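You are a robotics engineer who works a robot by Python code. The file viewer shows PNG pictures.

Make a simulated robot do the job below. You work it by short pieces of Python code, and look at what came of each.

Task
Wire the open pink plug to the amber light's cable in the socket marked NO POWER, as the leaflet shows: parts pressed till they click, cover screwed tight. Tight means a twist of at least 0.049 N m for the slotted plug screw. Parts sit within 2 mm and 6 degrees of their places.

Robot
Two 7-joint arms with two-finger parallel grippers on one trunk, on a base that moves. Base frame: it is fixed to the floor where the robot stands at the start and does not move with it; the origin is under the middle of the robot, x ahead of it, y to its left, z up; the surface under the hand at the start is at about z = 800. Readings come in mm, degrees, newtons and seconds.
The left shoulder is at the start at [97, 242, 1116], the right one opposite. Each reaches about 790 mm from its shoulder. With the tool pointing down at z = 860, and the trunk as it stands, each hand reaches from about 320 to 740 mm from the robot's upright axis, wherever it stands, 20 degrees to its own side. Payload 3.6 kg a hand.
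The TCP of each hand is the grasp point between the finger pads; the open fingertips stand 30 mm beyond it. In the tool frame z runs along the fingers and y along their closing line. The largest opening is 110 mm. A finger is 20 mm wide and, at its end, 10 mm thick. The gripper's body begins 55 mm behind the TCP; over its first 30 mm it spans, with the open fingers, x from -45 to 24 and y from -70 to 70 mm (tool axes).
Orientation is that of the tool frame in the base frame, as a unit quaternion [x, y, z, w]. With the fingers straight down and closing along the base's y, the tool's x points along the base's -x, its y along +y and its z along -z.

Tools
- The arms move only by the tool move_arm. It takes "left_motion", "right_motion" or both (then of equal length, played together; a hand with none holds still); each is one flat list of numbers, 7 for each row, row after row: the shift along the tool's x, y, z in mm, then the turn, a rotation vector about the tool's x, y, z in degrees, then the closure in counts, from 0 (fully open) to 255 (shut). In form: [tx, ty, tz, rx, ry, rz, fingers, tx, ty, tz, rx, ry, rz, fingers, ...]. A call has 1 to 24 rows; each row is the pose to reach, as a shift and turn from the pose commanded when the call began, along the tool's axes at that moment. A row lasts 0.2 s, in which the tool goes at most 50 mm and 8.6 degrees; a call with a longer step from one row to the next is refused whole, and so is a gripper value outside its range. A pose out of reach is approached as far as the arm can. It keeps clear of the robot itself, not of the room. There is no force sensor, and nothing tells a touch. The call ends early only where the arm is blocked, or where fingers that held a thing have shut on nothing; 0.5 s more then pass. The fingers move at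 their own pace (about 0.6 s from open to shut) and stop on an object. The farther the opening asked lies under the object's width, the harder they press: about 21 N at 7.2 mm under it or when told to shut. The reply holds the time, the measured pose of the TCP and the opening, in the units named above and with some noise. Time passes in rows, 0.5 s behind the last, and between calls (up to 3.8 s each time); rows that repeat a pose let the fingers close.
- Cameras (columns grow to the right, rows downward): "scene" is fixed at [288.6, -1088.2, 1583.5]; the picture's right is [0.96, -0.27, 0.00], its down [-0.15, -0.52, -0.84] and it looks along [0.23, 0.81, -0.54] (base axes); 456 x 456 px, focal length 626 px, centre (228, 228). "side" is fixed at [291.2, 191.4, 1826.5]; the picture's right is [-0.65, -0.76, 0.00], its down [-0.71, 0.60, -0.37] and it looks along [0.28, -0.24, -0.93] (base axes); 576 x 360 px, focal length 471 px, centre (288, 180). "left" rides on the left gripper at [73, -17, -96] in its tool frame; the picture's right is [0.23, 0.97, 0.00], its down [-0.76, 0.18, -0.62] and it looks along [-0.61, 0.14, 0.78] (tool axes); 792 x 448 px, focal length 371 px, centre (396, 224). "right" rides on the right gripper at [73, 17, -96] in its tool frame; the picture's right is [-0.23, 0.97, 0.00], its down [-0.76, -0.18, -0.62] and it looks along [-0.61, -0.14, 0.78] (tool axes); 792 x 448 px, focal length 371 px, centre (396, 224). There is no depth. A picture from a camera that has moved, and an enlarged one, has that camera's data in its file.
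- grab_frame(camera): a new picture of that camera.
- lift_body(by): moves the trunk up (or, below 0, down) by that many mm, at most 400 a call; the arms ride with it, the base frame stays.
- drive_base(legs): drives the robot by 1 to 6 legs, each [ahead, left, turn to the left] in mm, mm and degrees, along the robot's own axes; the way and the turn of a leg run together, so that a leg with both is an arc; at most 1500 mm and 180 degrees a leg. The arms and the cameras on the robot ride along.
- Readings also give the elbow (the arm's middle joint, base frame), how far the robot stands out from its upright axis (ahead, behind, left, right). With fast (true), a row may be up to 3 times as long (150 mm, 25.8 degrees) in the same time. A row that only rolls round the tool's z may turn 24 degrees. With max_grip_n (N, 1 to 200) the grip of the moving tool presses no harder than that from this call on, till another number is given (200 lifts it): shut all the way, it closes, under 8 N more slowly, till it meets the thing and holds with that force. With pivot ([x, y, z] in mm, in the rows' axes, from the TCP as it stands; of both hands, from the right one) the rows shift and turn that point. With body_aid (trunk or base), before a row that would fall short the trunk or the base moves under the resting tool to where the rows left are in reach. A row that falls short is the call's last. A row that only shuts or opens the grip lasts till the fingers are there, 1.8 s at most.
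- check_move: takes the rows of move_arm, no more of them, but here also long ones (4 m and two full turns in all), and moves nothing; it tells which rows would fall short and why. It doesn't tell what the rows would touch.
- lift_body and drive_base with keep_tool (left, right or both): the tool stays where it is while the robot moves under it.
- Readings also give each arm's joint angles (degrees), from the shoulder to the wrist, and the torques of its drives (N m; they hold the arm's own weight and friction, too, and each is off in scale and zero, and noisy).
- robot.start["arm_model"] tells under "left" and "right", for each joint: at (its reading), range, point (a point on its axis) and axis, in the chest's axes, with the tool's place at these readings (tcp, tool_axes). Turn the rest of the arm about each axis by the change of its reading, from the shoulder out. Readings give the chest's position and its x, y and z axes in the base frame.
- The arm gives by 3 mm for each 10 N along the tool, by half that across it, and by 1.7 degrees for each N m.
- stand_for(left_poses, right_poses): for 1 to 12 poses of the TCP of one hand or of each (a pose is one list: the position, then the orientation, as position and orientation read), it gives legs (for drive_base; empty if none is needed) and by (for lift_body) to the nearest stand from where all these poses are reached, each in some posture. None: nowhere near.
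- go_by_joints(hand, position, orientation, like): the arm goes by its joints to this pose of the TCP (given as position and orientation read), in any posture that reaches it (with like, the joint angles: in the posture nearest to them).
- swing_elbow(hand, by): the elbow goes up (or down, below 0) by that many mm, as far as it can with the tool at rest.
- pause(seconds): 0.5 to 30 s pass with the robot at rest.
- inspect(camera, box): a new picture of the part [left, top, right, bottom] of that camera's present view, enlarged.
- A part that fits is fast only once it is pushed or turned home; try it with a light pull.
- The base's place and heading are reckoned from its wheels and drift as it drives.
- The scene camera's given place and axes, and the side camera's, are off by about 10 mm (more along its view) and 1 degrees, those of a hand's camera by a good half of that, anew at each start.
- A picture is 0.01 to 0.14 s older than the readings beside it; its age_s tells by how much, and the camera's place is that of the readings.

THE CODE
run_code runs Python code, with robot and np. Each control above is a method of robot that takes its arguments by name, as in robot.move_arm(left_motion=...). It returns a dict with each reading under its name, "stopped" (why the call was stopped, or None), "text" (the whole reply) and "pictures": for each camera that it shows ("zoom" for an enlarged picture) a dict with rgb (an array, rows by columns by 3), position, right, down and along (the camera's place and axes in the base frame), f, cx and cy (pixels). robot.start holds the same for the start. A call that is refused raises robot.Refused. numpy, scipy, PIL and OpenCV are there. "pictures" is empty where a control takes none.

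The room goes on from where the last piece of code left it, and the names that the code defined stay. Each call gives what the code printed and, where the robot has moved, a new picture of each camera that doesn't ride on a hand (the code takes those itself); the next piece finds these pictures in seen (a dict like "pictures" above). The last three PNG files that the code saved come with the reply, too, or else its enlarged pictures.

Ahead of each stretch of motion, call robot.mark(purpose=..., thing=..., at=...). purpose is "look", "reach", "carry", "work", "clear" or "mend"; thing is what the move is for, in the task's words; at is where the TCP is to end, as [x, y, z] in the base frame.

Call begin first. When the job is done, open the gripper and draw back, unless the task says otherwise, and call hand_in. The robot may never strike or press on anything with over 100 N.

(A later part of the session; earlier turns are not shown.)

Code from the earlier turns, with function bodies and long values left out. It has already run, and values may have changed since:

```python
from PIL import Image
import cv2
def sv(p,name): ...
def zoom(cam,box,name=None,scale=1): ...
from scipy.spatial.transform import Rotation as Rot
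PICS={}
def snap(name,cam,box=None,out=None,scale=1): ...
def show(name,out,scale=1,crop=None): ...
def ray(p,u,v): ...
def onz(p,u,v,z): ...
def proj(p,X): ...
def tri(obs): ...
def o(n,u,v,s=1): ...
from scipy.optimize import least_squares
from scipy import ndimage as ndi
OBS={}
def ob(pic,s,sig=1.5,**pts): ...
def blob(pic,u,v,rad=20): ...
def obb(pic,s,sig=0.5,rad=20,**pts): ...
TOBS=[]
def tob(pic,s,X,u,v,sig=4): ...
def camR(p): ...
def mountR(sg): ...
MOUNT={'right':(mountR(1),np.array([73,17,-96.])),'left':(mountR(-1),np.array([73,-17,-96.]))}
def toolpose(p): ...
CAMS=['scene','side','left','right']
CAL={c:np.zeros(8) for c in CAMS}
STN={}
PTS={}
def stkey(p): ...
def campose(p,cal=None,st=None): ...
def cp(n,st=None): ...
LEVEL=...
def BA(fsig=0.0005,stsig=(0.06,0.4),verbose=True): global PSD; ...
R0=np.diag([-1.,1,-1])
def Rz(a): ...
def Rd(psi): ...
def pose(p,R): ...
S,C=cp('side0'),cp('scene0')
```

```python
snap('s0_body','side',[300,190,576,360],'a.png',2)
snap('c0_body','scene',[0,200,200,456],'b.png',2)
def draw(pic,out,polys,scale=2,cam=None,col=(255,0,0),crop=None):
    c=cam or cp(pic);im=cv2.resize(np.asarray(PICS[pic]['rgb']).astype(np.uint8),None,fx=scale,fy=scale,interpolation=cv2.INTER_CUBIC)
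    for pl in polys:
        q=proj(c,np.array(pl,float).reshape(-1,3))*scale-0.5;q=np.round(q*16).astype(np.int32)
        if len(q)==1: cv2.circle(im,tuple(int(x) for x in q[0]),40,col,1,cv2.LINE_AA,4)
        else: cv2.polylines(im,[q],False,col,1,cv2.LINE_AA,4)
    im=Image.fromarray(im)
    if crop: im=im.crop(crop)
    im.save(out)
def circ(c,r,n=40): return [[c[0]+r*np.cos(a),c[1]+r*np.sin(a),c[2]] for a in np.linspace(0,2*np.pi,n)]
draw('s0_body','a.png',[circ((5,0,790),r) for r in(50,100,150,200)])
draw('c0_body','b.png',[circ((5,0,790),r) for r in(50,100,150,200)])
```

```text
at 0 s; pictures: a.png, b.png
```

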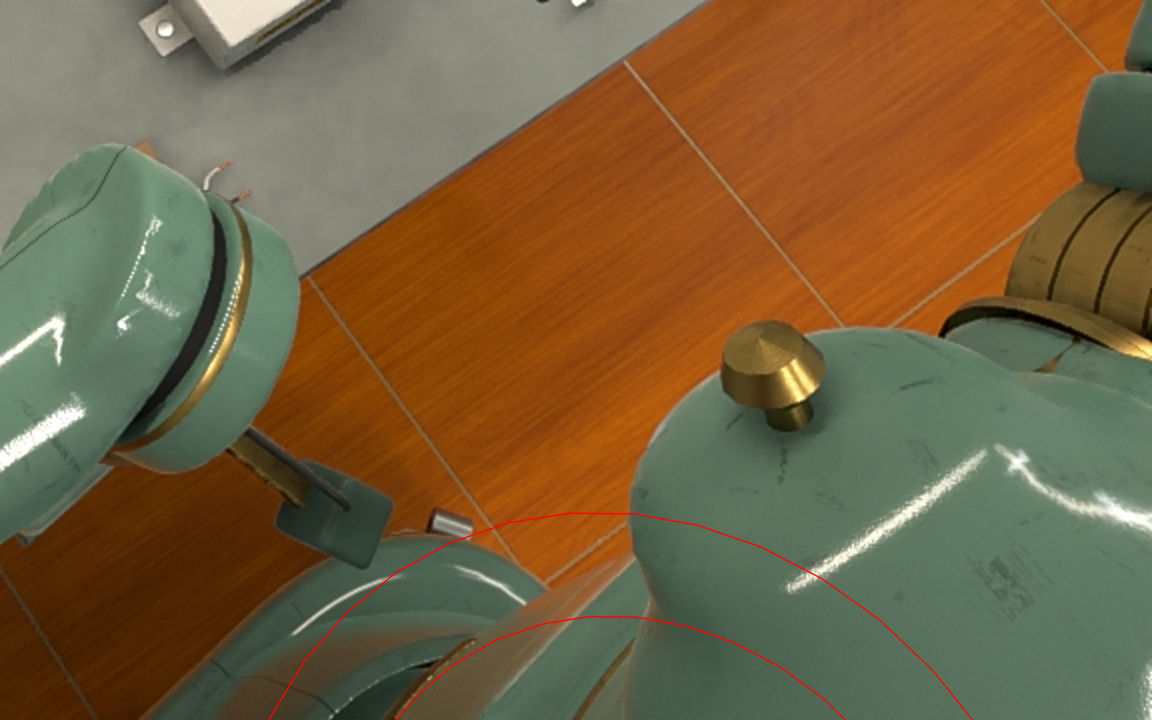

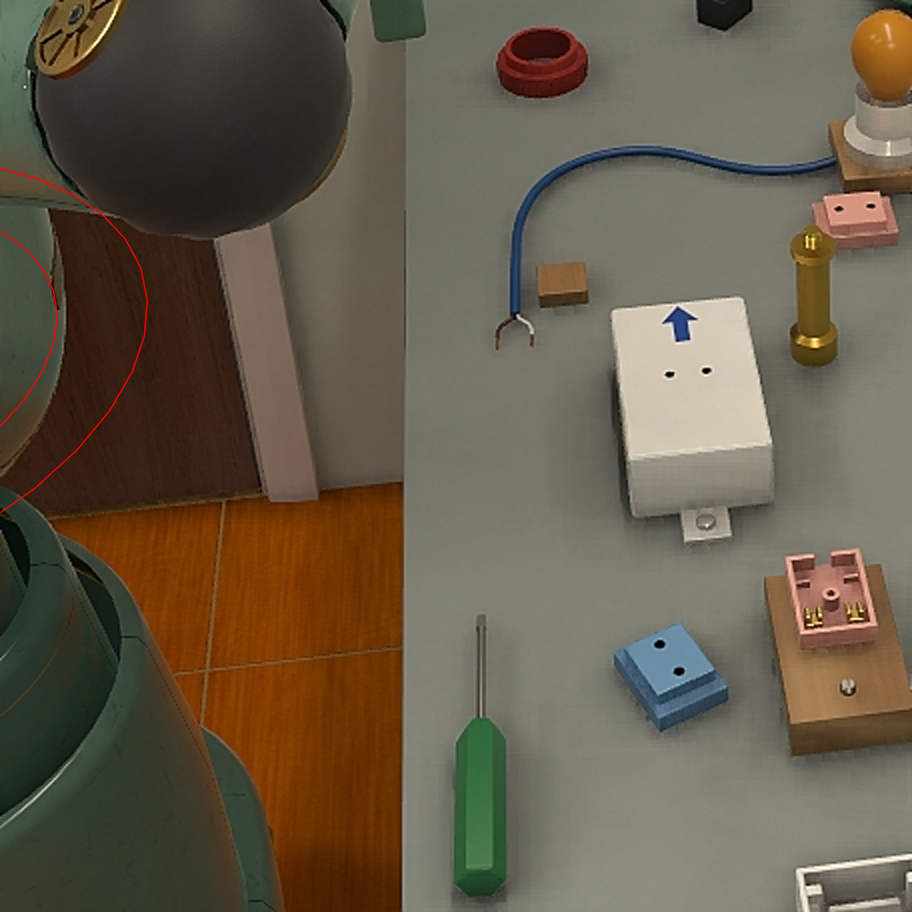

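```python
AM=robot.start['arm_model']
LAST=dict(robot.start)
def chest(r=None):
    r=r or LAST; return np.array(r['chest axes']).T,np.array(r['chest position'])
def fk(h,q,ch=None,full=False):
    m=AM[h];Rc,tc=ch or chest();R=np.eye(3);t=np.zeros(3);ax=[];pt=[]
    for a,p,dq in zip(m['axis'],m['point'],np.array(q)-m['at']):
        a=np.array(a)/np.linalg.norm(a);p=np.array(p);ax.append(Rc@R@a);pt.append(Rc@(R@p+t)+tc)
        Ri=Rot.from_rotvec(a*np.radians(dq)).as_matrix();t=R@(p-Ri@p)+t;R=R@Ri
    Rt=Rc@R@np.array(m['tool_axes']).T;pp=Rc@(R@np.array(m['tcp'])+t)+tc
    return (Rt,pp,np.array(ax),np.array(pt)) if full else (Rt,pp)
def jac(h,q,ch=None):
    R,p,ax,pt=fk(h,q,ch,True);return np.vstack([np.cross(ax,p-pt).T,ax.T]),R,p
def ik(h,p,R,q0,ch=None,it=60):
    q=np.array(q0,float);rg=np.array(AM[h]['range'])
    for i in range(it):
        J,Rc,pc=jac(h,q,ch);e=np.r_[p-pc,Rot.from_matrix(R@Rc.T).as_rotvec()*200];J[3:]*=200
        if np.linalg.norm(e)<0.05: break
        w=np.ones(7)
        for _ in range(3):
            Jw=J*w;dq=w*(Jw.T@np.linalg.solve(Jw@Jw.T+25*np.eye(6),e));dq=np.degrees(dq);dq*=min(1,10/np.abs(dq).max())
            bad=((q+dq<rg[:,0])|(q+dq>rg[:,1]))&(w>0)
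            if not bad.any():break
            w[bad]=0
        q=np.clip(q+dq,rg[:,0],rg[:,1])
    return q,np.linalg.norm(e)
def simpath(h,q,wps,ch=None,n=20):
    R,p=fk(h,q,ch);R=Rot.from_matrix(R).as_matrix()
    for p1,R1 in wps:
        rv=Rot.from_matrix(R1@R.T).as_rotvec();me=0
        for s in np.linspace(0,1,n+1)[1:]:
            q,e=ik(h,p+(np.array(p1)-p)*s,Rot.from_rotvec(rv*s).as_matrix()@R,q,ch);me=max(me,e)
        p,R=np.array(p1,float),R1;print(h,p,np.round(q),'err',round(e,1),round(me,1),'elbow',fk(h,q,ch,True)[3][3].round())
    return q
def chat(x,y,th):
    Rc,tc=chest(robot.start);b=np.array([4.8,-1,0]);return Rz(th)@Rc,Rz(th)@(tc-b)+b+[x,y,0]
qL,qR=robot.start['left_joint angles'],robot.start['right_joint angles']
print(fk('left',qL),fk('right',qR))
for psi in(-7.6,82.4,-97.6):
    print('psi',psi);simpath('right',qR,[([506,-369,950],Rd(psi)),([506,-369,851],Rd(psi)),([480,-197,871],Rd(psi))])
print('cable');simpath('left',qL,[([410,-58,920],Rd(79.4)),([410,-58,828],Rd(79.4)),([485,-160,875],Rd(82.4))])
```

```text
(array([[-1., -0.,  0.],
       [-0.,  1., -0.],
       [-0., -0., -1.]]), array([ 338.21,   76.18, 1080.6 ])) (array([[-1.,  0., -0.],
       [ 0.,  1.,  0.],
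       [ 0.,  0., -1.]]), array([ 346.22, -219.59, 1142.42]))
psi -7.6
right [ 506. -369.  950.] [ 114.   64. -100.  100. -120.  108. -172.] err 0.0 0.0 elbow [ 254. -511. 1142.]
right [ 506. -369.  851.] [ 101.   63. -101.   98. -120.   92. -165.] err 0.0 0.0 elbow [ 260. -508. 1105.]
right [ 480. -197.  871.] [ 100.   45.  -98.  110. -125.   98. -137.] err 0.0 0.0 elbow [ 335. -443. 1104.]
psi 82.4
right [ 506. -369.  950.] [ 165.   47. -139.  140. -113.   80. -172.] err 225.3 225.3 elbow [ 220. -456. 1308.]
right [ 506. -369.  851.] [ 165.   53. -139.  144. -113.   81. -172.] err 277.1 277.1 elbow [ 209. -479. 1286.]
right [ 480. -197.  871.] [ 136.   26. -147.  124. -117.   48. -172.] err 64.1 272.8 elbow [ 349. -362. 1255.]
psi -97.6
right [ 506. -369.  950.] [ 100.   65.  -82.  100. -130.  117.  -86.] err 0.0 0.0 elbow [ 255. -511. 1113.]
right [ 506. -369.  851.] [  86.   64.  -83.   98. -129.  101.  -79.] err 0.0 0.0 elbow [ 254. -508. 1075.]
right [ 480. -197.  871.] [  88.   45.  -83.  110. -136.  111.  -54.] err 0.0 0.0 elbow [ 328. -444. 1062.]
cable
left [410. -58. 920.] [ 109.    3.  -98.   99. -114.   98.  -35.] err 0.0 0.0 elbow [ 406.  229. 1151.]
left [410. -58. 828.] [  99.    1. -105.   96. -121.   90.  -32.] err 0.0 0.0 elbow [ 407.  222. 1093.]
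left [ 485. -160.  875.] [ 102.  -21. -102.   53. -112.   96.  -53.] err 0.0 0.0 elbow [ 377.  105. 1110.]
at 0 s; pictures: none, as the robot has not moved
```

```python
for st in [(115,60,-33),(125,75,-30)]:
    ch=chat(*st);print(st)
    simpath('right',qR,[([506,-369,950],Rd(-97.6)),([506,-369,851],Rd(-97.6)),([480,-197,871],Rd(-97.6)),([500,-419,851],Rd(-97.6)),([330,-420,835],Rd(-98))],ch)
    simpath('left',qL,[([410,-58,920],Rd(79.4)),([410,-58,828],Rd(79.4)),([485,-160,875],Rd(82.4)),([520,-100,980],Rd(50)),([868,172,940],Rd(-12.8)),([868,172,832],Rd(-12.8)),([483,-180,880],Rd(-7.6)),([571,345,940],Rd(110.5)),([571,345,832],Rd(110.5)),([480,-197,885],Rd(-7.6))],ch)
```

```text
(115, 60, -33)
right [ 506. -369.  950.] [ 101.   30.  -83.   87. -132.  118.  -99.] err 0.0 0.0 elbow [ 232. -457. 1112.]
right [ 506. -369.  851.] [  89.   29.  -84.   85. -136.  108.  -94.] err 0.0 0.0 elbow [ 229. -451. 1054.]
right [ 480. -197.  871.] [  88.   17.  -84.  103. -142.  116.  -69.] err 0.0 0.0 elbow [ 281. -407. 1044.]
right [ 500. -419.  851.] [  90.   33.  -84.   80. -134.  106. -102.] err 0.0 0.0 elbow [ 214. -461. 1059.]
right [ 330. -420.  835.] [  81.   63.  -82.  118. -135.  102.  -92.] err 0.0 0.0 elbow [  54. -500. 1059.]
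left [410. -58. 920.] [ 107.   23.  -96.  135. -121.  102.   13.] err 0.0 0.0 elbow [ 629.  129. 1138.]
left [410. -58. 828.] [  97.   21. -107.  132. -135.   94.   17.] err 0.0 0.0 elbow [ 626.  124. 1081.]
left [ 485. -160.  875.] [ 103.   16. -101.  106. -121.   96.   -3.] err 0.0 0.0 elbow [ 617.   92. 1117.]
left [ 520. -100.  980.] [ 119.   29.  -98.  115. -108.  101.  -44.] err 0.0 0.0 elbow [ 628.  168. 1195.]
left [868. 172. 940.] [ 134.   55. -141.   74.  -94.   82. -170.] err 27.2 27.2 elbow [ 609.  325. 1198.]
left [868. 172. 832.] [ 121.   53. -144.   67.  -85.   68. -170.] err 32.6 34.2 elbow [ 625.  304. 1160.]
left [ 483. -180.  880.] [ 123.    5. -122.  101.  -91.   69.  -88.] err 0.0 12.6 elbow [ 579.   53. 1213.]
left [571. 345. 940.] [ 137.  127. -105.  137. -157.  151.  -88.] err 0.0 23.7 elbow [ 361.  508. 1016.]
left [571. 345. 832.] [ 143.  137. -128.  133. -164.  131.  -82.] err 0.0 0.0 elbow [326. 487. 964.]
left [ 480. -197.  885.] [ 110.    8. -106.   98. -110.   88.  -93.] err 0.0 13.8 elbow [ 597.   57. 1151.]
(125, 75, -30)
right [ 506. -369.  950.] [ 100.   38.  -83.   92. -131.  118.  -99.] err 0.0 0.0 elbow [ 232. -458. 1111.]
right [ 506. -369.  851.] [  88.   37.  -83.   90. -135.  107.  -94.] err 0.0 0.0 elbow [ 229. -452. 1056.]
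right [ 480. -197.  871.] [  88.   24.  -84.  109. -141.  116.  -68.] err 0.0 0.0 elbow [ 286. -411. 1044.]
right [ 500. -419.  851.] [  89.   40.  -83.   85. -133.  105. -102.] err 0.0 0.0 elbow [ 214. -461. 1061.]
right [ 330. -420.  835.] [  80.   70.  -82.  119. -133.   99.  -93.] err 0.0 0.0 elbow [  52. -487. 1070.]
left [410. -58. 920.] [ 107.   16.  -95.  130. -120.  101.   12.] err 0.0 0.0 elbow [ 624.  135. 1140.]
left [410. -58. 828.] [  98.   14. -107.  126. -133.   94.   15.] err 0.0 0.0 elbow [ 621.  129. 1083.]
left [ 485. -160.  875.] [ 103.    8. -100.  100. -119.   95.   -5.] err 0.0 0.0 elbow [ 609.   97. 1117.]
left [ 520. -100.  980.] [ 118.   21.  -98.  110. -107.  100.  -44.] err 0.0 0.0 elbow [ 624.  169. 1196.]
left [868. 172. 940.] [ 132.   49. -140.   74.  -91.   80. -168.] err 27.3 27.3 elbow [ 615.  333. 1205.]
left [868. 172. 832.] [ 119.   47. -142.   66.  -84.   68. -168.] err 34.0 37.5 elbow [ 630.  315. 1160.]
left [ 483. -180.  880.] [ 116.    1. -113.   95.  -99.   78.  -91.] err 0.0 0.2 elbow [ 584.   68. 1180.]
left [571. 345. 940.] [ 140.  121. -111.  139. -152.  147.  -78.] err 0.0 22.9 elbow [ 380.  534. 1023.]
left [571. 345. 832.] [ 145.  131. -134.  136. -161.  128.  -73.] err 0.0 0.0 elbow [344. 517. 972.]
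left [ 480. -197.  885.] [ 112.   -0. -108.   91. -105.   86.  -95.] err 0.0 7.3 elbow [ 583.   60. 1158.]
at 0 s; pictures: none, as the robot has not moved
```

```python
def upd(r,pr=True):
    for k,v in r.items():
        if k not in('pictures','text'): LAST[k]=v
    if pr: print(r['text'])
    return r
th=-31;v=Rz(-th/2)@np.array([120,68,0])/np.sinc(np.radians(th/2)/np.pi)
robot.mark(purpose="reach",thing="open pink plug",at=[506,-369,852])
r=upd(robot.drive_base(legs=[[float(v[0]),float(v[1]),th]]))
snap('r1','right',out='a.png');snap('l1','left',out='b.png')
for n in('r1','l1'): print(toolpose(PICS[n]))
```

```text
clock: 1.8
left_position: [447.7, -49.6, 1079.8]
left_orientation: [0.277, 0.961, 0.0, -0.001]
left_finger_gap: 110.0
left_joint angles: [132.2, 28.5, -87.4, 124.3, -93.4, 108.1, -118.4]
left_joint torques: [15.62, 0.71, 4.83, -1.41, -0.03, -0.09, -0.08]
left_elbow: [606.0, 190.9, 1258.6]
right_position: [300.8, -304.4, 1140.7]
right_orientation: [0.277, 0.961, 0.0, 0.0]
right_finger_gap: 109.7
right_joint angles: [131.9, 54.1, -76.9, 124.4, -106.6, 139.4, -154.8]
right_joint torques: [9.11, -3.2, 4.74, -3.42, 0.09, 0.07, -0.05]
right_elbow: [99.0, -483.5, 1222.0]
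trunk travel left (down, up): [-233.0, 530.0]
robot x, y, heading: [119.0, 67.0, -32.4]
stands out: [421.0, 315.0, 424.0, 544.0]
chest position: [187.2, 24.7, 1119.5]
chest axes: [[0.8269, -0.5196, -0.2151], [0.532, 0.8468, -0.0002], [0.1823, -0.1143, 0.9766]]
(array([[-0.85,  0.53, -0.  ],
       [ 0.53,  0.85,  0.  ],
       [ 0.  ,  0.  , -1.  ]]), array([ 299.91, -305.04, 1140.67]))
(array([[-0.85,  0.53, -0.  ],
       [ 0.53,  0.85,  0.  ],
       [ 0.  ,  0.  , -1.  ]]), array([ 449.9 ,  -50.14, 1078.24]))
at 2 s; pictures: scene, side, a.png, b.png
```

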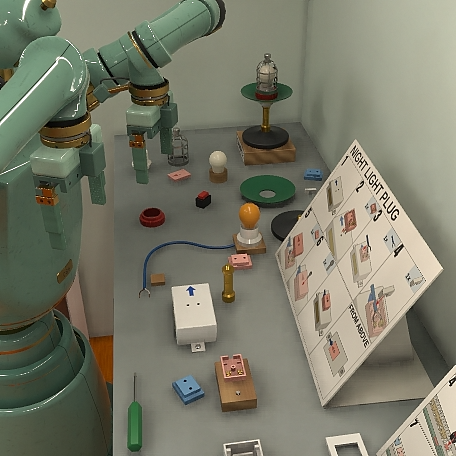

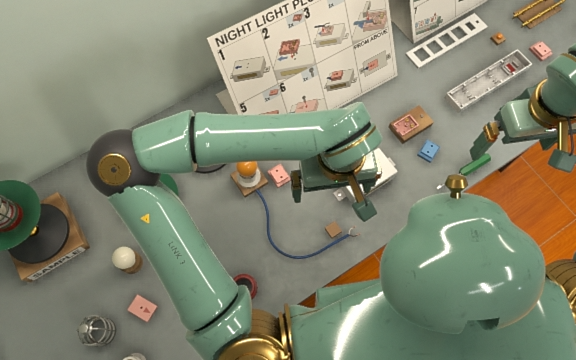

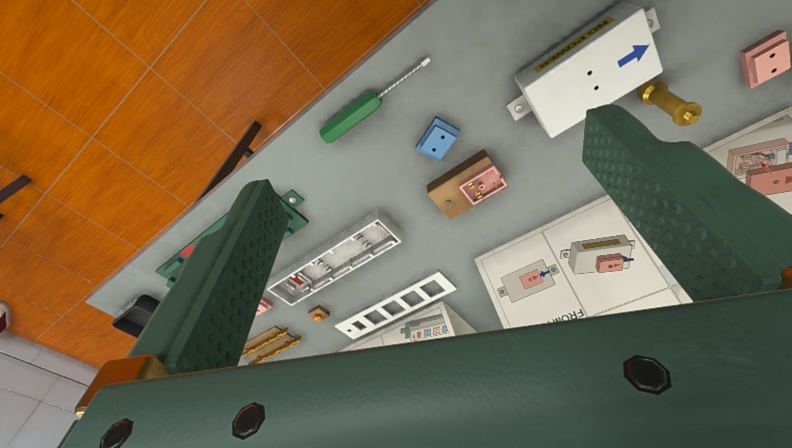

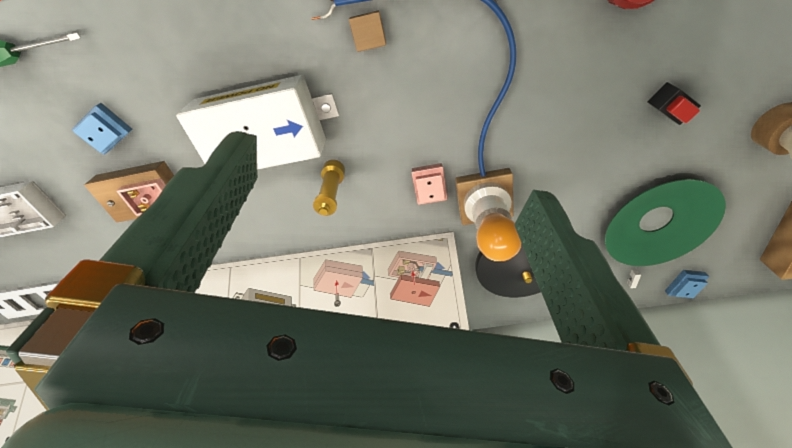

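```python
SZ={'left':(792,448),'right':(792,448),'side':(576,360),'scene':(456,456)}
def zat(name,cam,X,z=6,out=None,scale=None,full=None):
    f=full or snap('_f',cam);u,v=proj(cp(f),X);W,H=SZ[cam];w,h=W/z,H/z
    l=min(max(u-w/2,0),W-w);t=min(max(v-h/2,0),H-h)
    return snap(name,cam,[l,t,l+w,t+h],out,scale or (1.5 if cam in('left','right') else 2))
def findblob(pic,X,dia=5.,tol=5.):
    c=cp(pic);u,v=proj(c,X);k=c['f']/((X-c['position'])@c['along']);g=np.asarray(c['rgb']).astype(float).max(2)
    R=int(k*(dia+tol));a,b=max(0,int(v)-R),max(0,int(u)-R);w=g[a:int(v)+R,b:int(u)+R]
    if w.size<100: return None
    hi=np.percentile(w,75);lo=np.percentile(w,0.5)
    if hi<110 or lo>0.5*hi: return None
    l,n=ndi.label(w<(hi+lo)/2);best=None
    for i in range(1,n+1):
        m=ndi.binary_fill_holes(l==i)
        if m[0].any() or m[-1].any() or m[:,0].any() or m[:,-1].any(): continue
        A=m.sum()/(np.pi*(dia*k/2)**2)
        if not .3<A<2: continue
        cy,cx=ndi.center_of_mass(m);d=np.hypot(cx+b+.5-u,cy+a+.5-v)/k
        yy,xx=np.nonzero(m);ell=m.sum()/(4*np.pi*np.sqrt(np.linalg.det(np.cov(xx,yy))))
        if ell<0.985: continue
        if d<tol and (best is None or d<best[2]): best=(cx+b+.5,cy+a+.5,d)
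    return best
obb('s0_plug',2,bu1=(803,612),bu2=(757,684))
PTS['bu1']=onz(cp('s0_plug'),803/2,306,815.2);PTS['bu2']=onz(cp('s0_plug'),757/2,342,815.2)
BLOBS=dict(h1=5.3,h2=5.3,pk1=5.3,pk2=5.3,bl1=5.3,bl2=5.3,bu1=5.3,bu2=5.3,cvh=4.,boss=4.)
def auto(tag,cam,tol=5.):
    f=snap(tag,cam);c=cp(f);W,H=SZ[cam];got={}
    for k,d in BLOBS.items():
        X=PTS[k]
        if (X-c['position'])@c['along']<30: continue
        u,v=proj(c,X)
        if not(4<u<W-4 and 4<v<H-4): continue
        n=tag+'_'+k;zat(n,cam,X,full=f,z=5);b=findblob(n,X,d,tol)
        if b: OBS[(n,k)]=(b[0],b[1],0.5);got[k]=round(float(b[2]),1)
        else: del PICS[n]
    print(tag,got)
auto('r1','right',8);auto('l1','left',8);auto('c1','scene');auto('s1','side')
zat('r1_plug','right',PTS['boss']+[0,-15,-5],5,'a.png');zat('l1_grip','left',PTS['cg1'],6,'b.png');zat('s1_cable','side',PTS['sj']+[0,15,0],6,'c.png');
```

```text
r1 {'h1': 1.5, 'h2': 1.6, 'pk1': 2.6, 'pk2': 2.7, 'bu1': 1.6, 'bu2': 1.6, 'boss': 1.7}
l1 {'h1': 1.7, 'pk1': 1.7, 'pk2': 1.8, 'bl1': 3.7, 'bl2': 3.6, 'bu1': 2.7, 'bu2': 2.7, 'boss': 2.4}
c1 {'h1': 0.1, 'bu1': 0.4, 'bu2': 0.3, 'boss': 0.1}
s1 {'pk1': 0.1, 'pk2': 0.0, 'bu2': 0.2, 'cvh': 0.1}
at 2 s; pictures: a.png, b.png, c.png
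```

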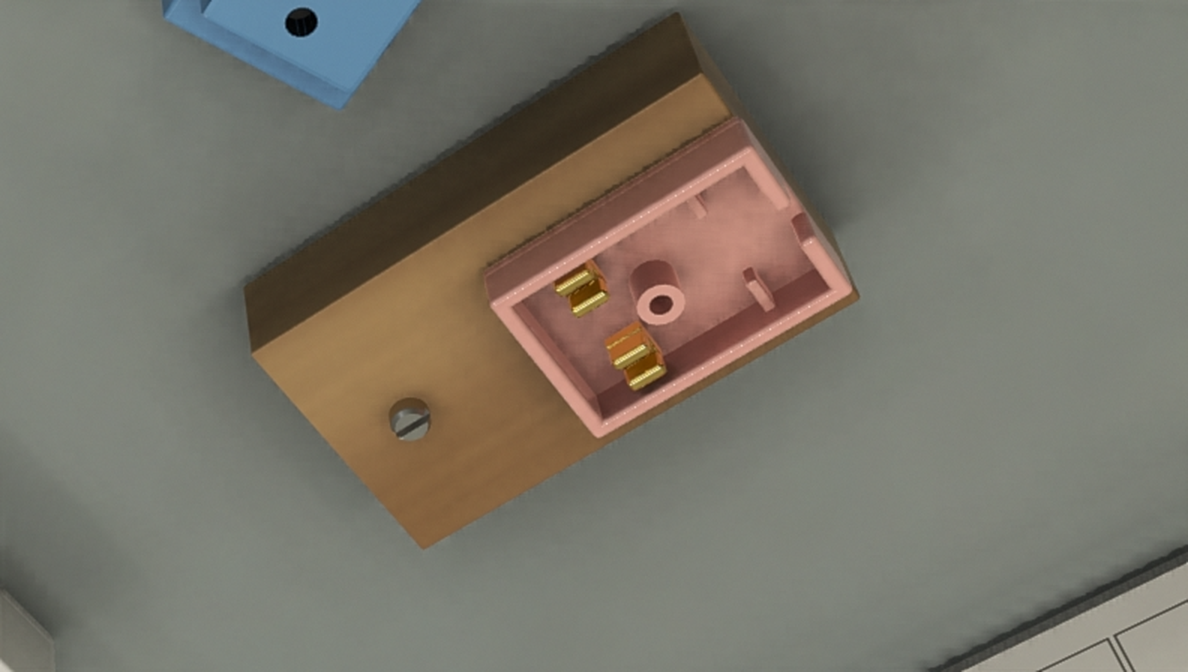

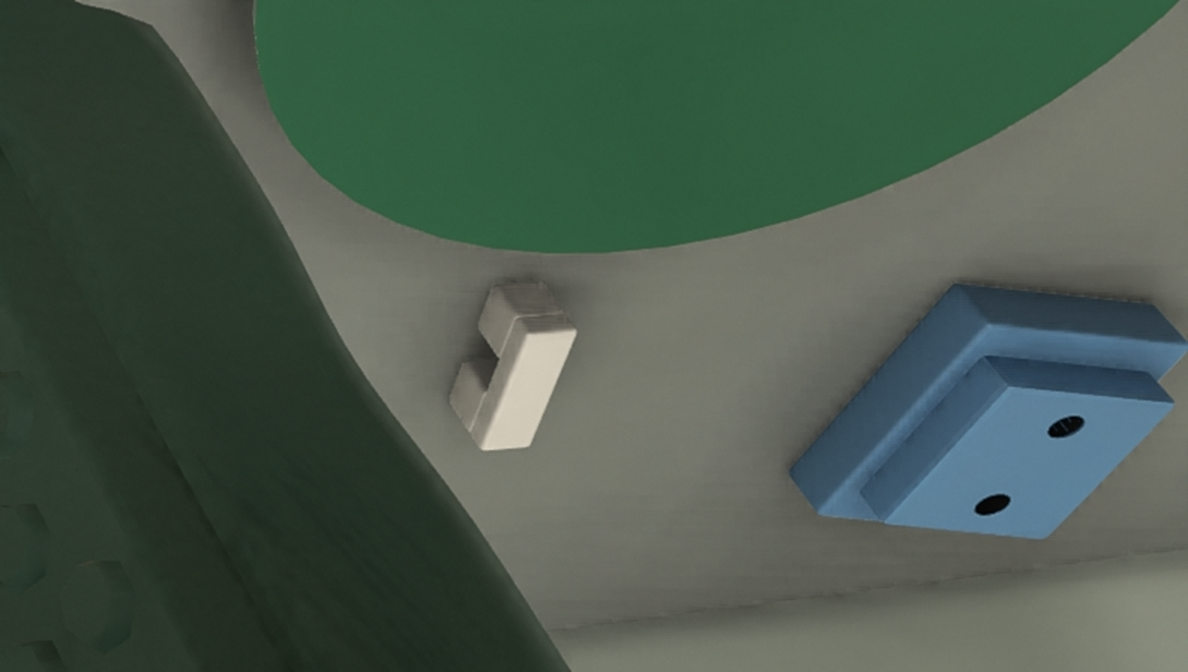

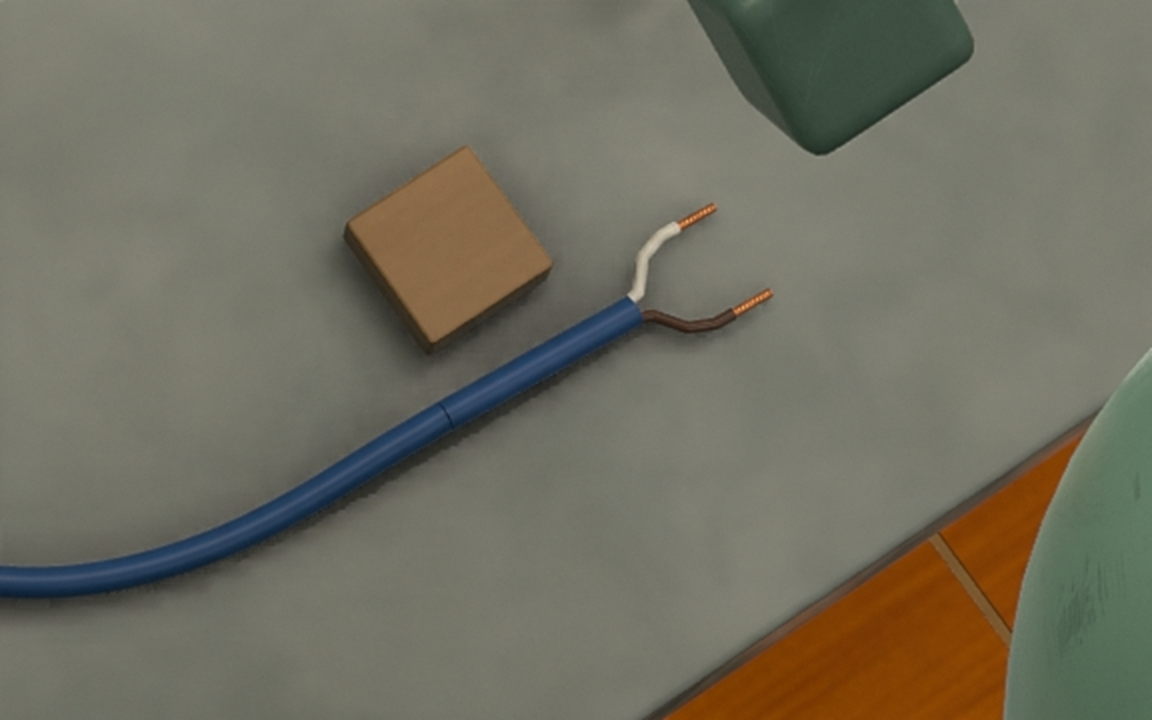

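```python
ob('r1_plug',1.5,1,b1=(251,353),b2=(703,73),b4=(424,549),b1f=(245,287),b2f=(679,13),p1=(489,305),p2=(751,146),p3=(854,292),p4=(598,439));ob('r1_plug',1.5,1.5,scr=(412.5,425))
ob('l1_grip',1.5,1.5,cg1=(578,329),cg2=(525,332),cg3=(480,451),cg4=(531,446))
ob('s1_cable',2,1.5,k1=(553,263),k2=(430,342),k3=(347,224),k4=(467,145))
def meas(h): return Rot.from_quat(LAST[h+'_orientation']).as_matrix(),np.array(LAST[h+'_position'],float)
CMD={h:[Rd(-32.16),meas(h)[1],0.] for h in('left','right')}
def cnt(gap): return float(np.clip(255*(1-gap/110.),0,255))
def plan(h,wps,step=40.,astep=8.,rnd=True,ease=True):
    # wps: (pos,R or None,counts or None); returns dense rows
    R,p,g=CMD[h];K=[(p,R,g)]
    for w in wps:
        w=list(w)+[None]*(3-len(w));K.append((np.array(w[0],float),K[-1][1] if w[1] is None else w[1],K[-1][2] if w[2] is None else w[2]))
    Ps=[];Qs=[];Gs=[]
    for (p0,R0_,g0),(p1,R1,g1) in zip(K[:-1],K[1:]):
        rv=Rot.from_matrix(R1@R0_.T).as_rotvec();L=max(np.linalg.norm(p1-p0)/step,np.degrees(np.linalg.norm(rv))/astep,0.2);n=int(np.ceil(L*40))
        s=np.arange(n)/n;Ps.append(p0+np.outer(s,p1-p0));Qs.append((Rot.from_rotvec(np.outer(s,rv))*Rot.from_matrix(R0_)).as_quat());Gs.append(g0+s*(g1-g0))
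    Ps=np.vstack(Ps+[K[-1][0]]);Qs=np.vstack(Qs+[Rot.from_matrix(K[-1][1]).as_quat()]);Gs=np.r_[np.concatenate(Gs),K[-1][2]]
    for i in range(1,len(Qs)):
        if Qs[i]@Qs[i-1]<0: Qs[i]*=-1
    A=np.c_[Ps,Qs,Gs]
    if rnd:
        w=40;A=np.vstack([np.repeat(A[:1],w//2,0),A,np.repeat(A[-1:],w//2,0)]);A=ndi.uniform_filter1d(A,w+1,axis=0,mode='nearest')
    n=int(np.ceil((len(A)-1)/40.));idx=np.round(np.linspace(0,len(A)-1,n+1)[1:]).astype(int)
    return [(A[i,:3],Rot.from_quat(A[i,3:7]).as_matrix(),A[i,7]) for i in idx]
def flat(h,rows):
    R,p,g=CMD[h];out=[]
    for p1,R1,g1 in rows: out+=list(R.T@(p1-p))+list(np.degrees(Rot.from_matrix(R.T@R1).as_rotvec()))+[float(np.clip(round(g1,2),0,255))]
    return [float(x) for x in out]
LOG=[]
def brief(r,hs):
    for h in hs:
        R,p=meas(h);print(h,'t',LAST['clock'],'pos',p,'dp',p-CMD[h][1],'drot',np.degrees(Rot.from_matrix(R@CMD[h][0].T).as_rotvec()),'gap',LAST[h+'_finger_gap'],'\n  q',LAST[h+'_joint angles'],'tau',LAST[h+'_joint torques'],'elbow',LAST[h+'_elbow'],'chest',LAST['chest position'])
    known=('clock','left_','right_','trunk travel','robot x','stands out','chest')
    for l in r['text'].split('\n'):
        if not l.startswith(known): print('  !',l)
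    if r['stopped']: print('STOPPED',r['stopped'])
def play(rows,pr=True,**kw):
    n=max(len(v) for v in rows.values());rows={h:v+[v[-1]]*(n-len(v)) for h,v in rows.items()}
    for i in range(0,n,24):
        r=robot.move_arm(**{h+'_motion':flat(h,v[i:i+24]) for h,v in rows.items()},**kw);upd(r,False)
        for h,v in rows.items(): e=v[i:i+24][-1];CMD[h]=[e[1],np.array(e[0]),e[2]]
        LOG.append((dict(LAST),{h:list(CMD[h]) for h in CMD}))
        if r['stopped']: break
    if pr or r['stopped']: brief(r,rows)
    return r
def go(h,wps,step=40.,astep=8.,rnd=True,**kw): return play({h:plan(h,wps,step,astep,rnd)},**kw)
def chk(h,wps,**k):
    rows=plan(h,wps,**k)
    if len(rows)>24: rows=[rows[i] for i in np.round(np.linspace(0,len(rows)-1,24)).astype(int)]
    print(len(rows),robot.check_move(**{h+'_motion':flat(h,rows)})['text'])
w=[([470,-368,960],Rd(-90),cnt(56)),([506.4,-368.6,895],Rd(-97.6),cnt(56))]
chk('right',w)
robot.mark(purpose="reach",thing="open pink plug",at=[506,-369,852])
r=go('right',w)
print(r['pictures'].keys())
auto('r2','right');show('r2','a.png');print(toolpose(PICS['r2']))
zat('r2_plug','right',PTS['boss']+[0,-10,-5],2.5,'b.png');
```

```text
11 every row is in reach
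right t 4.9 pos [ 505.2 -368.   896.2] dp [-1.2  0.6  1.2] drot [0.09 0.08 0.22] gap 55.8 
  q [94.3, 32.9, -83.6, 89.6, -133.4, 112.2, -95.2] tau [16.22, 0.92, 6.99, 0.84, 0.1, -0.03, -0.05] elbow [230.0, -457.9, 1080.5] chest [185.4, 25.9, 1119.9]
  ! right joints allow a turn about the tool's z of: [280.0, -80.0]
dict_keys([])
r2 {'bu1': 1.5, 'bu2': 1.5, 'boss': 1.7}
(array([[ 0.13,  0.99, -0.  ],
       [ 0.99, -0.13,  0.  ],
       [ 0.  , -0.  , -1.  ]]), array([ 506.27, -368.16,  895.99]))
at 5 s; pictures: scene, side, a.png, b.png
```

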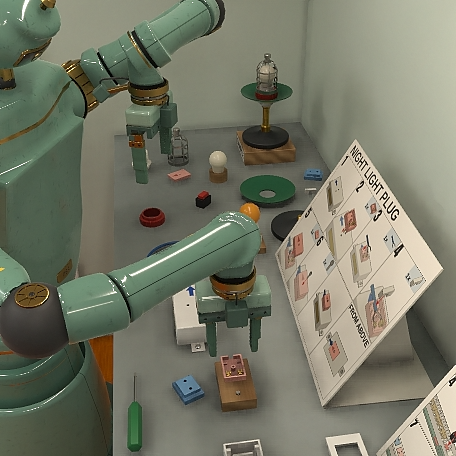

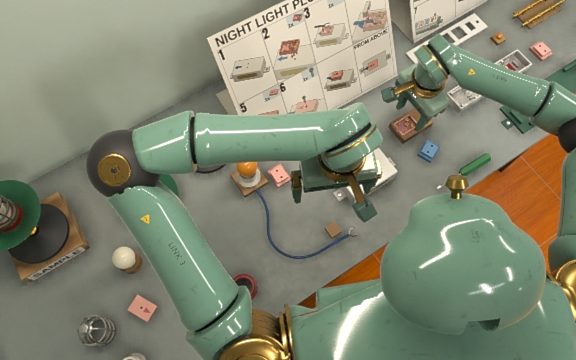

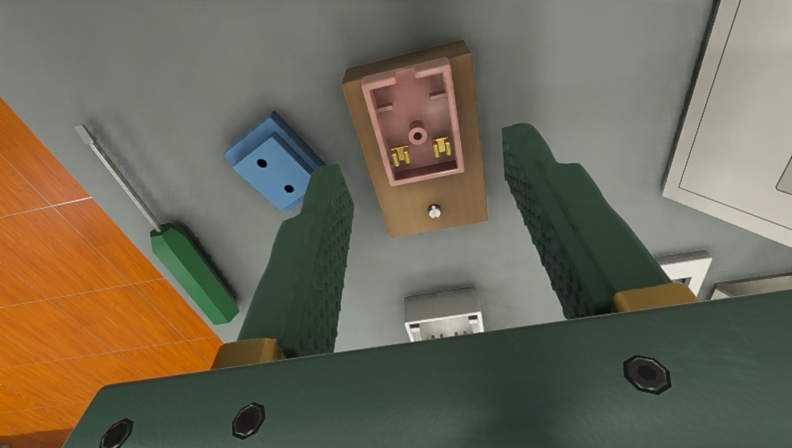

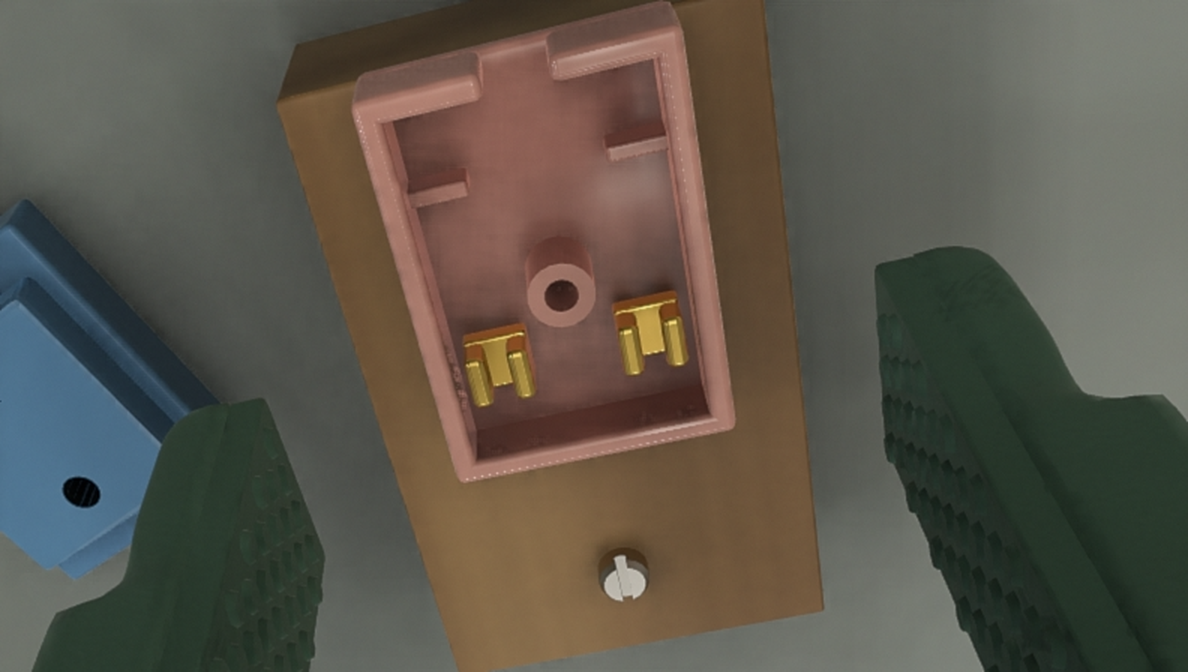

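```python
zat('c2_f','scene',np.array([506,-368,850.]),6,'a.png')
zat('r2_a','right',PTS['b3']+[-22,-8,0],4,'b.png')
zat('r2_b','right',PTS['scr']+[0,18,0],4,'c.png');
```

```text
at 5 s; pictures: a.png, b.png, c.png
```

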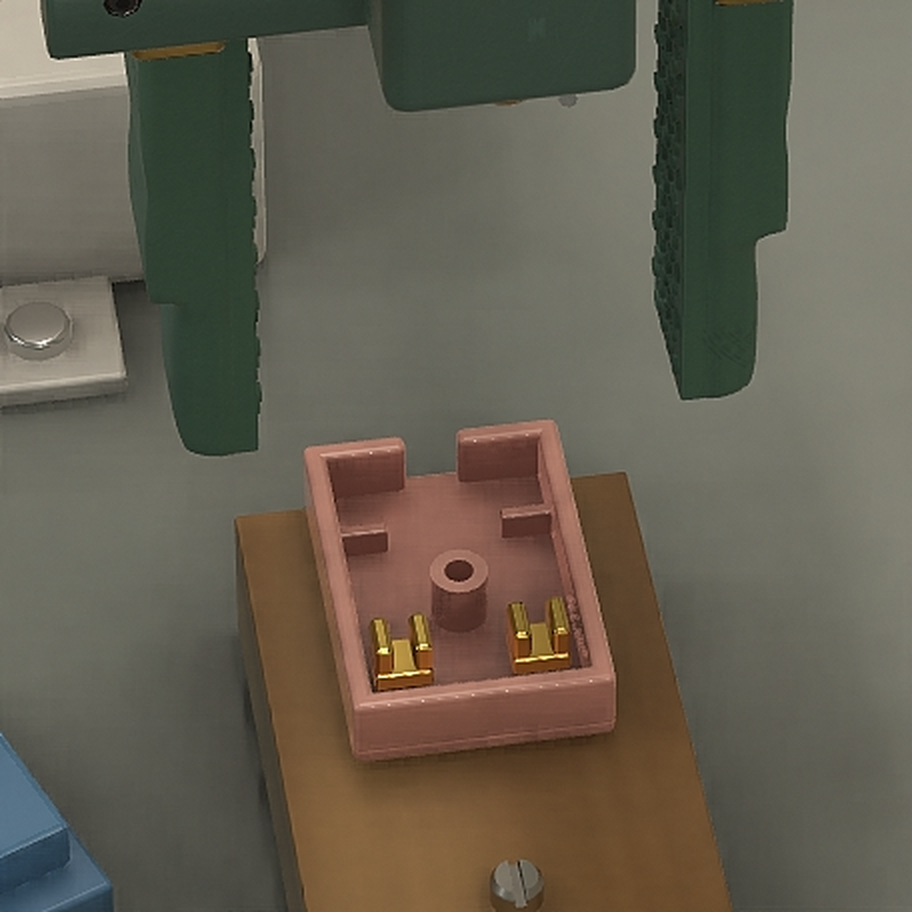

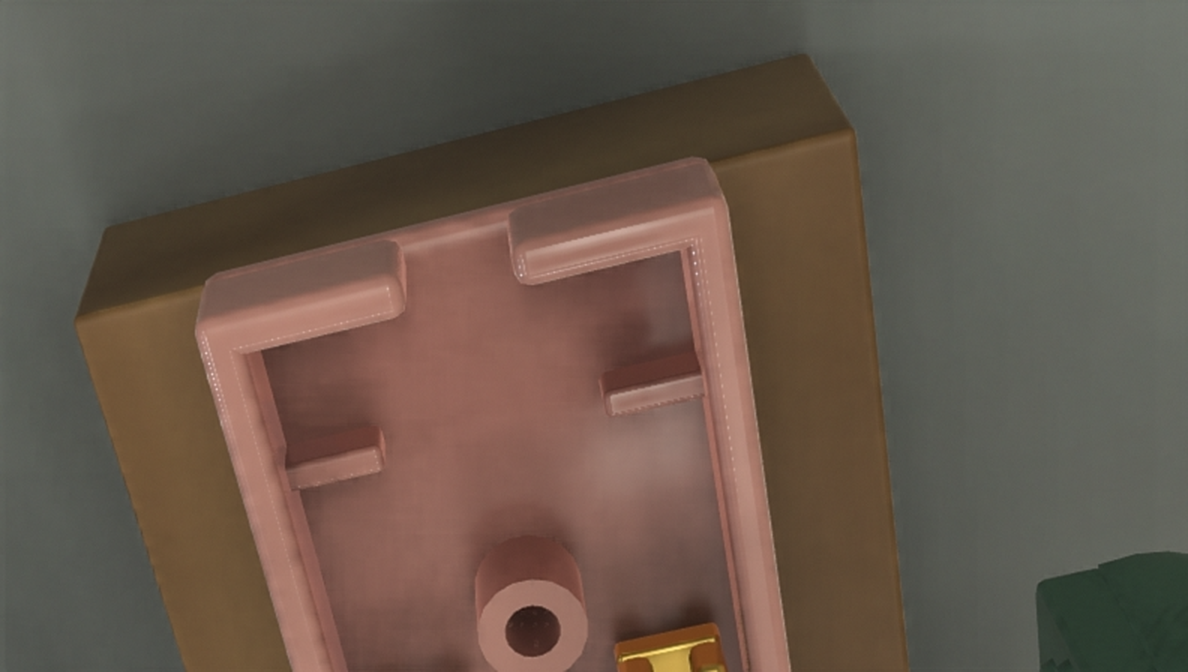

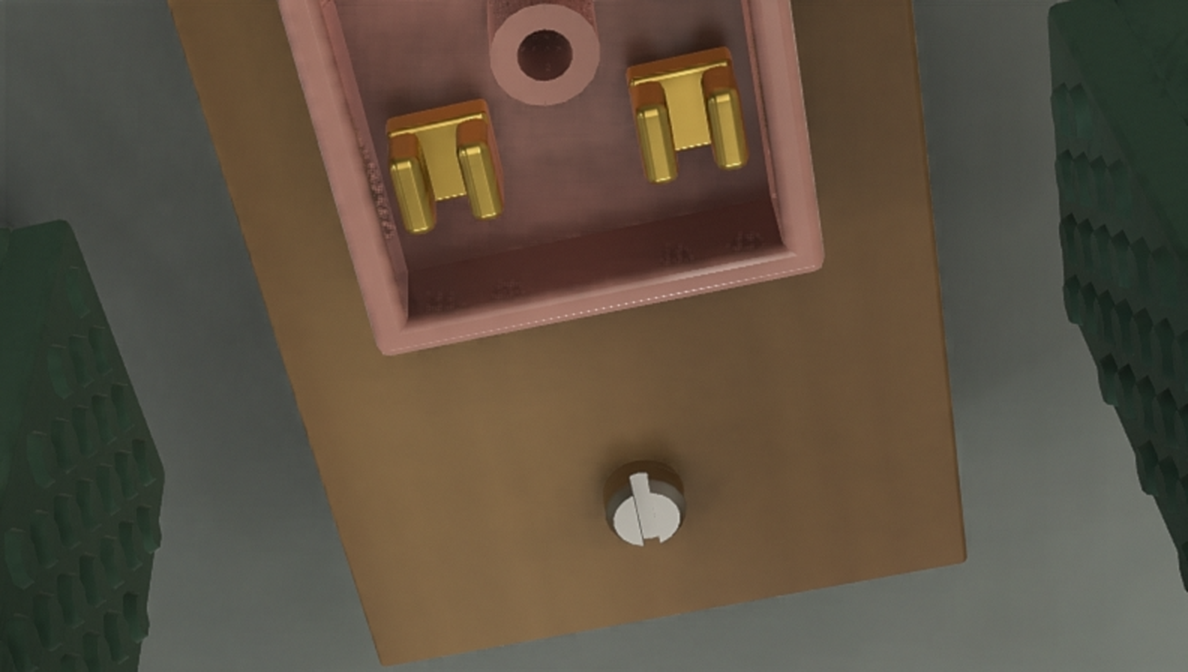

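```python
ob('r2_a',1.5,1.5,b2=(76,321),b3=(856,129),b2f=(106,227),b3f=(806,54),p2=(194,325),p3=(725,199))
ob('r2_b',1.5,1.5,b1=(383,666),b4=(967,561),p1=(385,356),p4=(824,267),scr=(646.5,517))
TOBS=[(a,np.sign(X[0]),np.sign(X[1]),109.85,u,v,2.5,None) for a,X,u,v,s in TOBS]
def tob(pic,s,sx,sy,gap,u,v,sig=2,hand=None): TOBS.append((pic,sx,sy,gap,u/s,v/s,sig,hand))
tob('r2_b',1.5,1,-1,55.9,68,218);tob('r2_b',1.5,-1,-1,55.9,167,474);tob('r2_b',1.5,1,1,55.9,1047,5)
tob('c2_f',2,-1,-1,55.9,258,450,1,'r2');tob('c2_f',2,-1,1,55.9,681,400,1,'r2')
PAD=np.array([9.7,0.5,29.8])
STSIG={stkey(PICS['left0']):(0.2,2.),stkey(PICS['right0']):(0.2,2.)}
def toolc(pic,cal=None,st=None):
    p=PICS[pic] if isinstance(pic,str) else pic;Rt,tt=toolpose(p)
    Ra,ta,_=campose(p,cal,np.zeros(6));Rb,tb,_=campose(p,cal,st);D=Rb@Ra.T
    return D@Rt,D@(tt-ta)+tb
DIST=[('h1','h2',19.),('pk1','pk2',19.),('bu1','bu2',19.),('bl1','bl2',19.)]
def BA(stsig=(0.08,0.5),verbose=True,last=8):
    from collections import defaultdict
    global PSD,PAD
    byp=defaultdict(list)
    for (pic,k),(u,v,s) in OBS.items(): byp[k].append((pic,u,v,s))
    names=[k for k in byp if len({stkey(PICS[x[0]]) for x in byp[k]})>=2];ni={k:i for i,k in enumerate(names)}
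    X0=np.array([tri([(cp(x[0]),x[1],x[2]) for x in byp[k]])[0] if k not in PSD else PTS[k] for k in names])
    byst={};rep={};lab=defaultdict(list)
    for (pic,k),(u,v,s) in OBS.items():
        if k in ni:
            p=PICS[pic];sk=stkey(p);rep[sk]=p;lab[sk].append((pic,k));byst.setdefault(sk,[]).append((ni[k],(u-p['cx'])/p['f'],(v-p['cy'])/p['f'],s/p['f']))
    byst={k:np.array(v) for k,v in byst.items()}
    sts=[k for k in byst if k[0] in('left','right')];si={k:i for i,k in enumerate(sts)}
    x0=np.concatenate([CAL[c][:6] for c in CAMS]+[PAD]+[STN.get(s,np.zeros(6)) for s in sts]+[X0.ravel()])
    def un(x): return {c:np.r_[x[6*i:6*i+6],0,0] for i,c in enumerate(CAMS)},x[27:27+6*len(sts)].reshape(-1,6),x[27+6*len(sts):].reshape(-1,3),x[24:27]
    Z6=np.zeros(6);cache={}
    def memo(key,val,fn):
        b=val.tobytes();c=cache.setdefault(key,{})
        if b not in c:
            if len(c)>200:c.clear()
            c[b]=fn()
        return c[b]
    def res(x,det=False):
        cal,S,X,pad=un(x);out=[];D={}
        for sk,A in byst.items():
            st=S[si[sk]] if sk in si else Z6
            R,t,f=memo(sk,np.r_[cal[sk[0]],st],lambda:campose(rep[sk],cal[sk[0]],st))
            d=(X[A[:,0].astype(int)]-t)@R;e=(d[:,:2]/d[:,2:]-A[:,1:3])/np.hypot(A[:,3:],0.04/d[:,2:])
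            D[sk]=e;n=np.linalg.norm(e,axis=1,keepdims=True)+1e-9
            out.append((e*np.sqrt(np.log1p((n/2.5)**2))*2.5/n).ravel())
        T=[]
        for j,(pic,sx,sy,gap,u,v,s,hand) in enumerate(TOBS):
            p=PICS[pic];hp=PICS[hand] if hand else p;st=S[si[stkey(hp)]] if hand else Z6
            def f_():
                Rt,tt=toolc(hp,cal[hp['cam']],st);R,t,f=campose(p,cal[p['cam']],Z6);d=(Rt@[sx*pad[0],sy*(gap/2+pad[1]),pad[2]]+tt-t)@R
                return (d[:2]/d[2]*f+[p['cx']-u,p['cy']-v])/s
            T.append(memo(j,np.r_[cal[p['cam']],cal[hp['cam']],st,pad],f_))
        out+=T;out.append((pad-[9.7,.5,29.8])/[.3,.3,.1])
        for c in CAMS: out.append(cal[c][:6]/(np.array([1,1,1,10,10,20]) if c in('scene','side') else np.array([.6,.6,.6,6,6,12])))
        out.append((S/np.array([np.repeat(STSIG.get(k,stsig),3) for k in sts])).ravel())
        for g in LEVEL:
            z=np.array([X[ni[k],2] for k in g if k in ni])
            if len(z)>1: out.append((z-z.mean())/0.15)
        out.append(np.array([(np.linalg.norm(X[ni[a]]-X[ni[b]])-d)/0.05 for a,b,d in DIST if a in ni and b in ni]))
        if det: return D,T
        return np.concatenate(out)
    s=least_squares(res,x0,method='trf',x_scale=1.0,ftol=1e-5,max_nfev=25)
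    cal,S,X,PAD=un(s.x)
    for c in CAMS: CAL[c]=cal[c].copy()
    for k,v in zip(sts,S): STN[k]=v.copy()
    for k,v in zip(names,X): PTS[k]=v.copy()
    C=np.linalg.inv(s.jac.T@s.jac);sd=np.sqrt(np.diag(C));PSD=dict(zip(names,un(sd)[2]))
    if verbose:
        print('cost',2*s.cost,len(s.fun)-len(s.x),'pad',PAD)
        for c in CAMS: print(c,CAL[c][:6],'sd',un(sd)[0][c][:6])
        for k,v in list(zip(sts,S))[-last:]: print(lab[k][0][0],v,'tcp shift',toolc(rep[k])[1]-toolpose(rep[k])[1])
        D,T=res(s.x,True)
        for sk,e in D.items():
            for ee,a in zip(e,lab[sk]):
                if np.linalg.norm(ee)>3.2: print(' bad',a,ee)
        print('tool',np.array(T).ravel())
import time;t0=time.time();BA();print(time.time()-t0)
for k in ['h1','h2','at','boss','p1','p2','p3','p4','b1','b2','b3','b4','b1f','scr','bu1']: print(k,PTS[k],PSD[k])
print(toolc('r2'))
def yaw(v): return np.degrees(np.arctan2(v[1],v[0]))
print('plug c',np.mean([PTS[k] for k in('p1','p2','p3','p4')],0),yaw(PTS['p2']+PTS['p3']-PTS['p1']-PTS['p4']),'sock',yaw(PTS['at']-(PTS['h1']+PTS['h2'])/2),yaw(PTS['h2']-PTS['h1']))
```

```text
cost 60.22311222972565 311 pad [ 9.69  0.67 29.8 ]
scene [ -0.53  -0.17   0.56   7.69 -12.67   6.15] sd [0.06 0.09 0.09 1.85 1.24 1.71]
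side [-0.14  0.38  0.23 -0.78  3.1   7.56] sd [0.14 0.08 0.07 1.53 2.52 1.48]
left [-0.08 -0.22  0.53  0.04 -3.55 -6.69] sd [0.12 0.1  0.07 0.3  0.35 0.36]
right [-0.4  -0.06  0.33 -9.55 -1.24 11.27] sd [0.11 0.09 0.06 0.26 0.27 0.29]
r0_sock [-0.12 -0.09 -0.12 -0.61  0.58 -0.06] tcp shift [-0.48  0.25  0.06]
l0_sock [-0.04  0.11 -0.13  0.55  0.24  0.32] tcp shift [ 0.41 -0.01  0.16]
r1_h1 [-0.01  0.01  0.03  0.01 -0.02 -0.02] tcp shift [ 0.02 -0.01 -0.02]
l1_h1 [-0.02 -0.04  0.03  0.28 -0.11  0.2 ] tcp shift [ 0.37 -0.11  0.27]
r2_bu1 [ 0.01 -0.01  0.02 -0.3   0.06 -0.21] tcp shift [-0.27  0.08 -0.23]
tool [ 0.23 -0.21 -0.28 -0.27  0.2  -0.01 -0.07  0.33  0.09 -0.07 -0.06 -0.26  0.03 -0.04 -0.07  0.1  -0.   -0.14 -0.3   0.18  0.07  0.23  0.65 -0.23 -0.32  0.15]
1.518822193145752
h1 [ 466.54 -208.49  840.99] [0.4  0.39 0.48]
h2 [ 485.37 -211.01  841.03] [0.4  0.39 0.48]
at [ 483.19 -155.29  841.15] [0.45 0.43 0.5 ]
boss [ 504.91 -371.03  831.94] [0.44 0.44 0.51]
p1 [ 484.34 -391.17  831.9 ] [0.45 0.47 0.52]
p2 [ 490.81 -342.17  831.87] [0.43 0.43 0.51]
p3 [ 526.04 -346.96  831.82] [0.45 0.44 0.52]
p4 [ 519.5  -395.77  831.93] [0.47 0.48 0.52]
b1 [ 468.91 -430.59  820.9 ] [0.47 0.5  0.54]
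b2 [ 480.88 -341.8   820.87] [0.44 0.43 0.53]
b3 [ 535.91 -349.22  820.87] [0.46 0.45 0.54]
b4 [ 524.01 -437.94  820.89] [0.5  0.52 0.54]
b1f [ 469.01 -430.39  799.51] [0.5  0.52 0.58]
scr [ 498.44 -419.41  824.95] [0.48 0.51 0.59]
bu1 [ 429.27 -382.8   816.08] [0.44 0.44 0.51]
(array([[ 0.13,  0.99, -0.  ],
       [ 0.99, -0.13,  0.  ],
       [ 0.  , -0.  , -1.  ]]), array([ 506.  , -368.08,  895.76]))
plug c [ 505.17 -369.02  831.88] 82.41660337071916 sock 82.43788368825287 -7.603593053392802
at 5 s; pictures: none, as the robot has not moved
```

```python
YAW=-7.58;U=Rz(YAW)[:,0];V=Rz(YAW)[:,1];Z=np.array([0,0,1.])
PC=np.mean([PTS[k] for k in('p1','p2','p3','p4')],0);PC[2]=820.9
def loc(X,O): return Rz(YAW).T@(X-O)
def o(n,u,v,s=None): 
    s=s or (1.5 if PICS[n]['cam'] in('left','right') else 2);return (cp(n),u/s,v/s)
for n,a,b in [('fin',(405,163),(378,620)),('fin',(419,230),(385,650)),('fin',(473,150),(417,617)),('fin',(487,215),(424,645)),('fin',(650,111),(515,603)),('fin',(661,180),(523,632)),('fin',(722,94),(555,599)),('fin',(735,165),(562,627)),('seat',(452,197),(404,675)),('seat',(693,147),(542,657))]:
    X,e=tri([o('r2_b',*a),o('c2_f',*b)]);print(n,loc(X,PC),e)
for n,a,b in [('rib',(383,471),(387,535)),('rib',(379,447),(386,527)),('rib',(611,415),(502,517)),('notch',(403,316),(404,453)),('notch',(522,285),(459,446))]:
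    X,e=tri([o('r2_a',*a),o('c2_f',*b)]);print(n,loc(X,PC),e)
off=CMD['right'][1]-toolc('r2')[1];print(off,np.degrees(Rot.from_matrix(toolc('r2')[0]@Rd(YAW-90).T).as_rotvec()))
G=PC-8*V+Z*32.3
robot.mark(purpose="reach",thing="open pink plug",at=G.tolist())
rows=plan('right',[(G+off,None,cnt(48))],step=25)
rows+=[(rows[-1][0],rows[-1][1],255)]
r=play({'right':rows})
auto('r3','right');print(toolpose(PICS['r3'])[1])
zat('r3_plug','right',PTS['boss']+[0,0,-5],1.8,'a.png');zat('c3_f','scene',PC+[0,0,15],6,'b.png');
```

```text
fin [-12.14  -8.61  10.24] [0.09, 0.09]
fin [-12.22 -14.39  10.47] [0.1, 0.1]
fin [-6.85 -8.79 10.14] [0.02, 0.02]
fin [ -6.84 -14.31  10.46] [0.09, 0.09]
fin [ 6.72 -8.56 10.37] [0.01, 0.01]
fin [  6.74 -14.29  10.68] [0.16, 0.16]
fin [12.21 -8.52 10.19] [0.08, 0.08]
fin [ 12.26 -14.28  10.72] [0.03, 0.03]
seat [ -9.67 -14.79   5.65] [0.05, 0.05]
seat [  9.45 -14.71   5.86] [0.0, 0.0]
rib [-8.23 10.44  6.63] [0.04, 0.04]
rib [-8.11 12.14  6.45] [0.03, 0.03]
rib [ 8.18 10.88  7.06] [0.11, 0.11]
notch [-4.07 21.94 10.4 ] [0.04, 0.04]
notch [ 3.91 22.1  10.35] [0.12, 0.12]
[ 0.4  -0.52 -0.76] [0.03 0.02 0.18]
right t 6.9 pos [ 501.7 -377.5  854.1] dp [-2.82 -0.03  1.66] drot [0.33 0.14 0.22] gap 35.3 
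  q [89.8, 33.4, -84.3, 87.6, -134.2, 106.9, -95.0] tau [16.3, 0.83, 6.82, 0.81, 0.04, 0.03, -0.06] elbow [225.6, -460.8, 1057.0] chest [185.4, 25.9, 1119.9]
  ! right joints allow a turn about the tool's z of: [280.0, -80.0]
r3 {'bu1': 0.7, 'bu2': 0.8, 'boss': 1.0}
[ 503.09 -377.91  853.86]
at 7 s; pictures: scene, side, a.png, b.png
```

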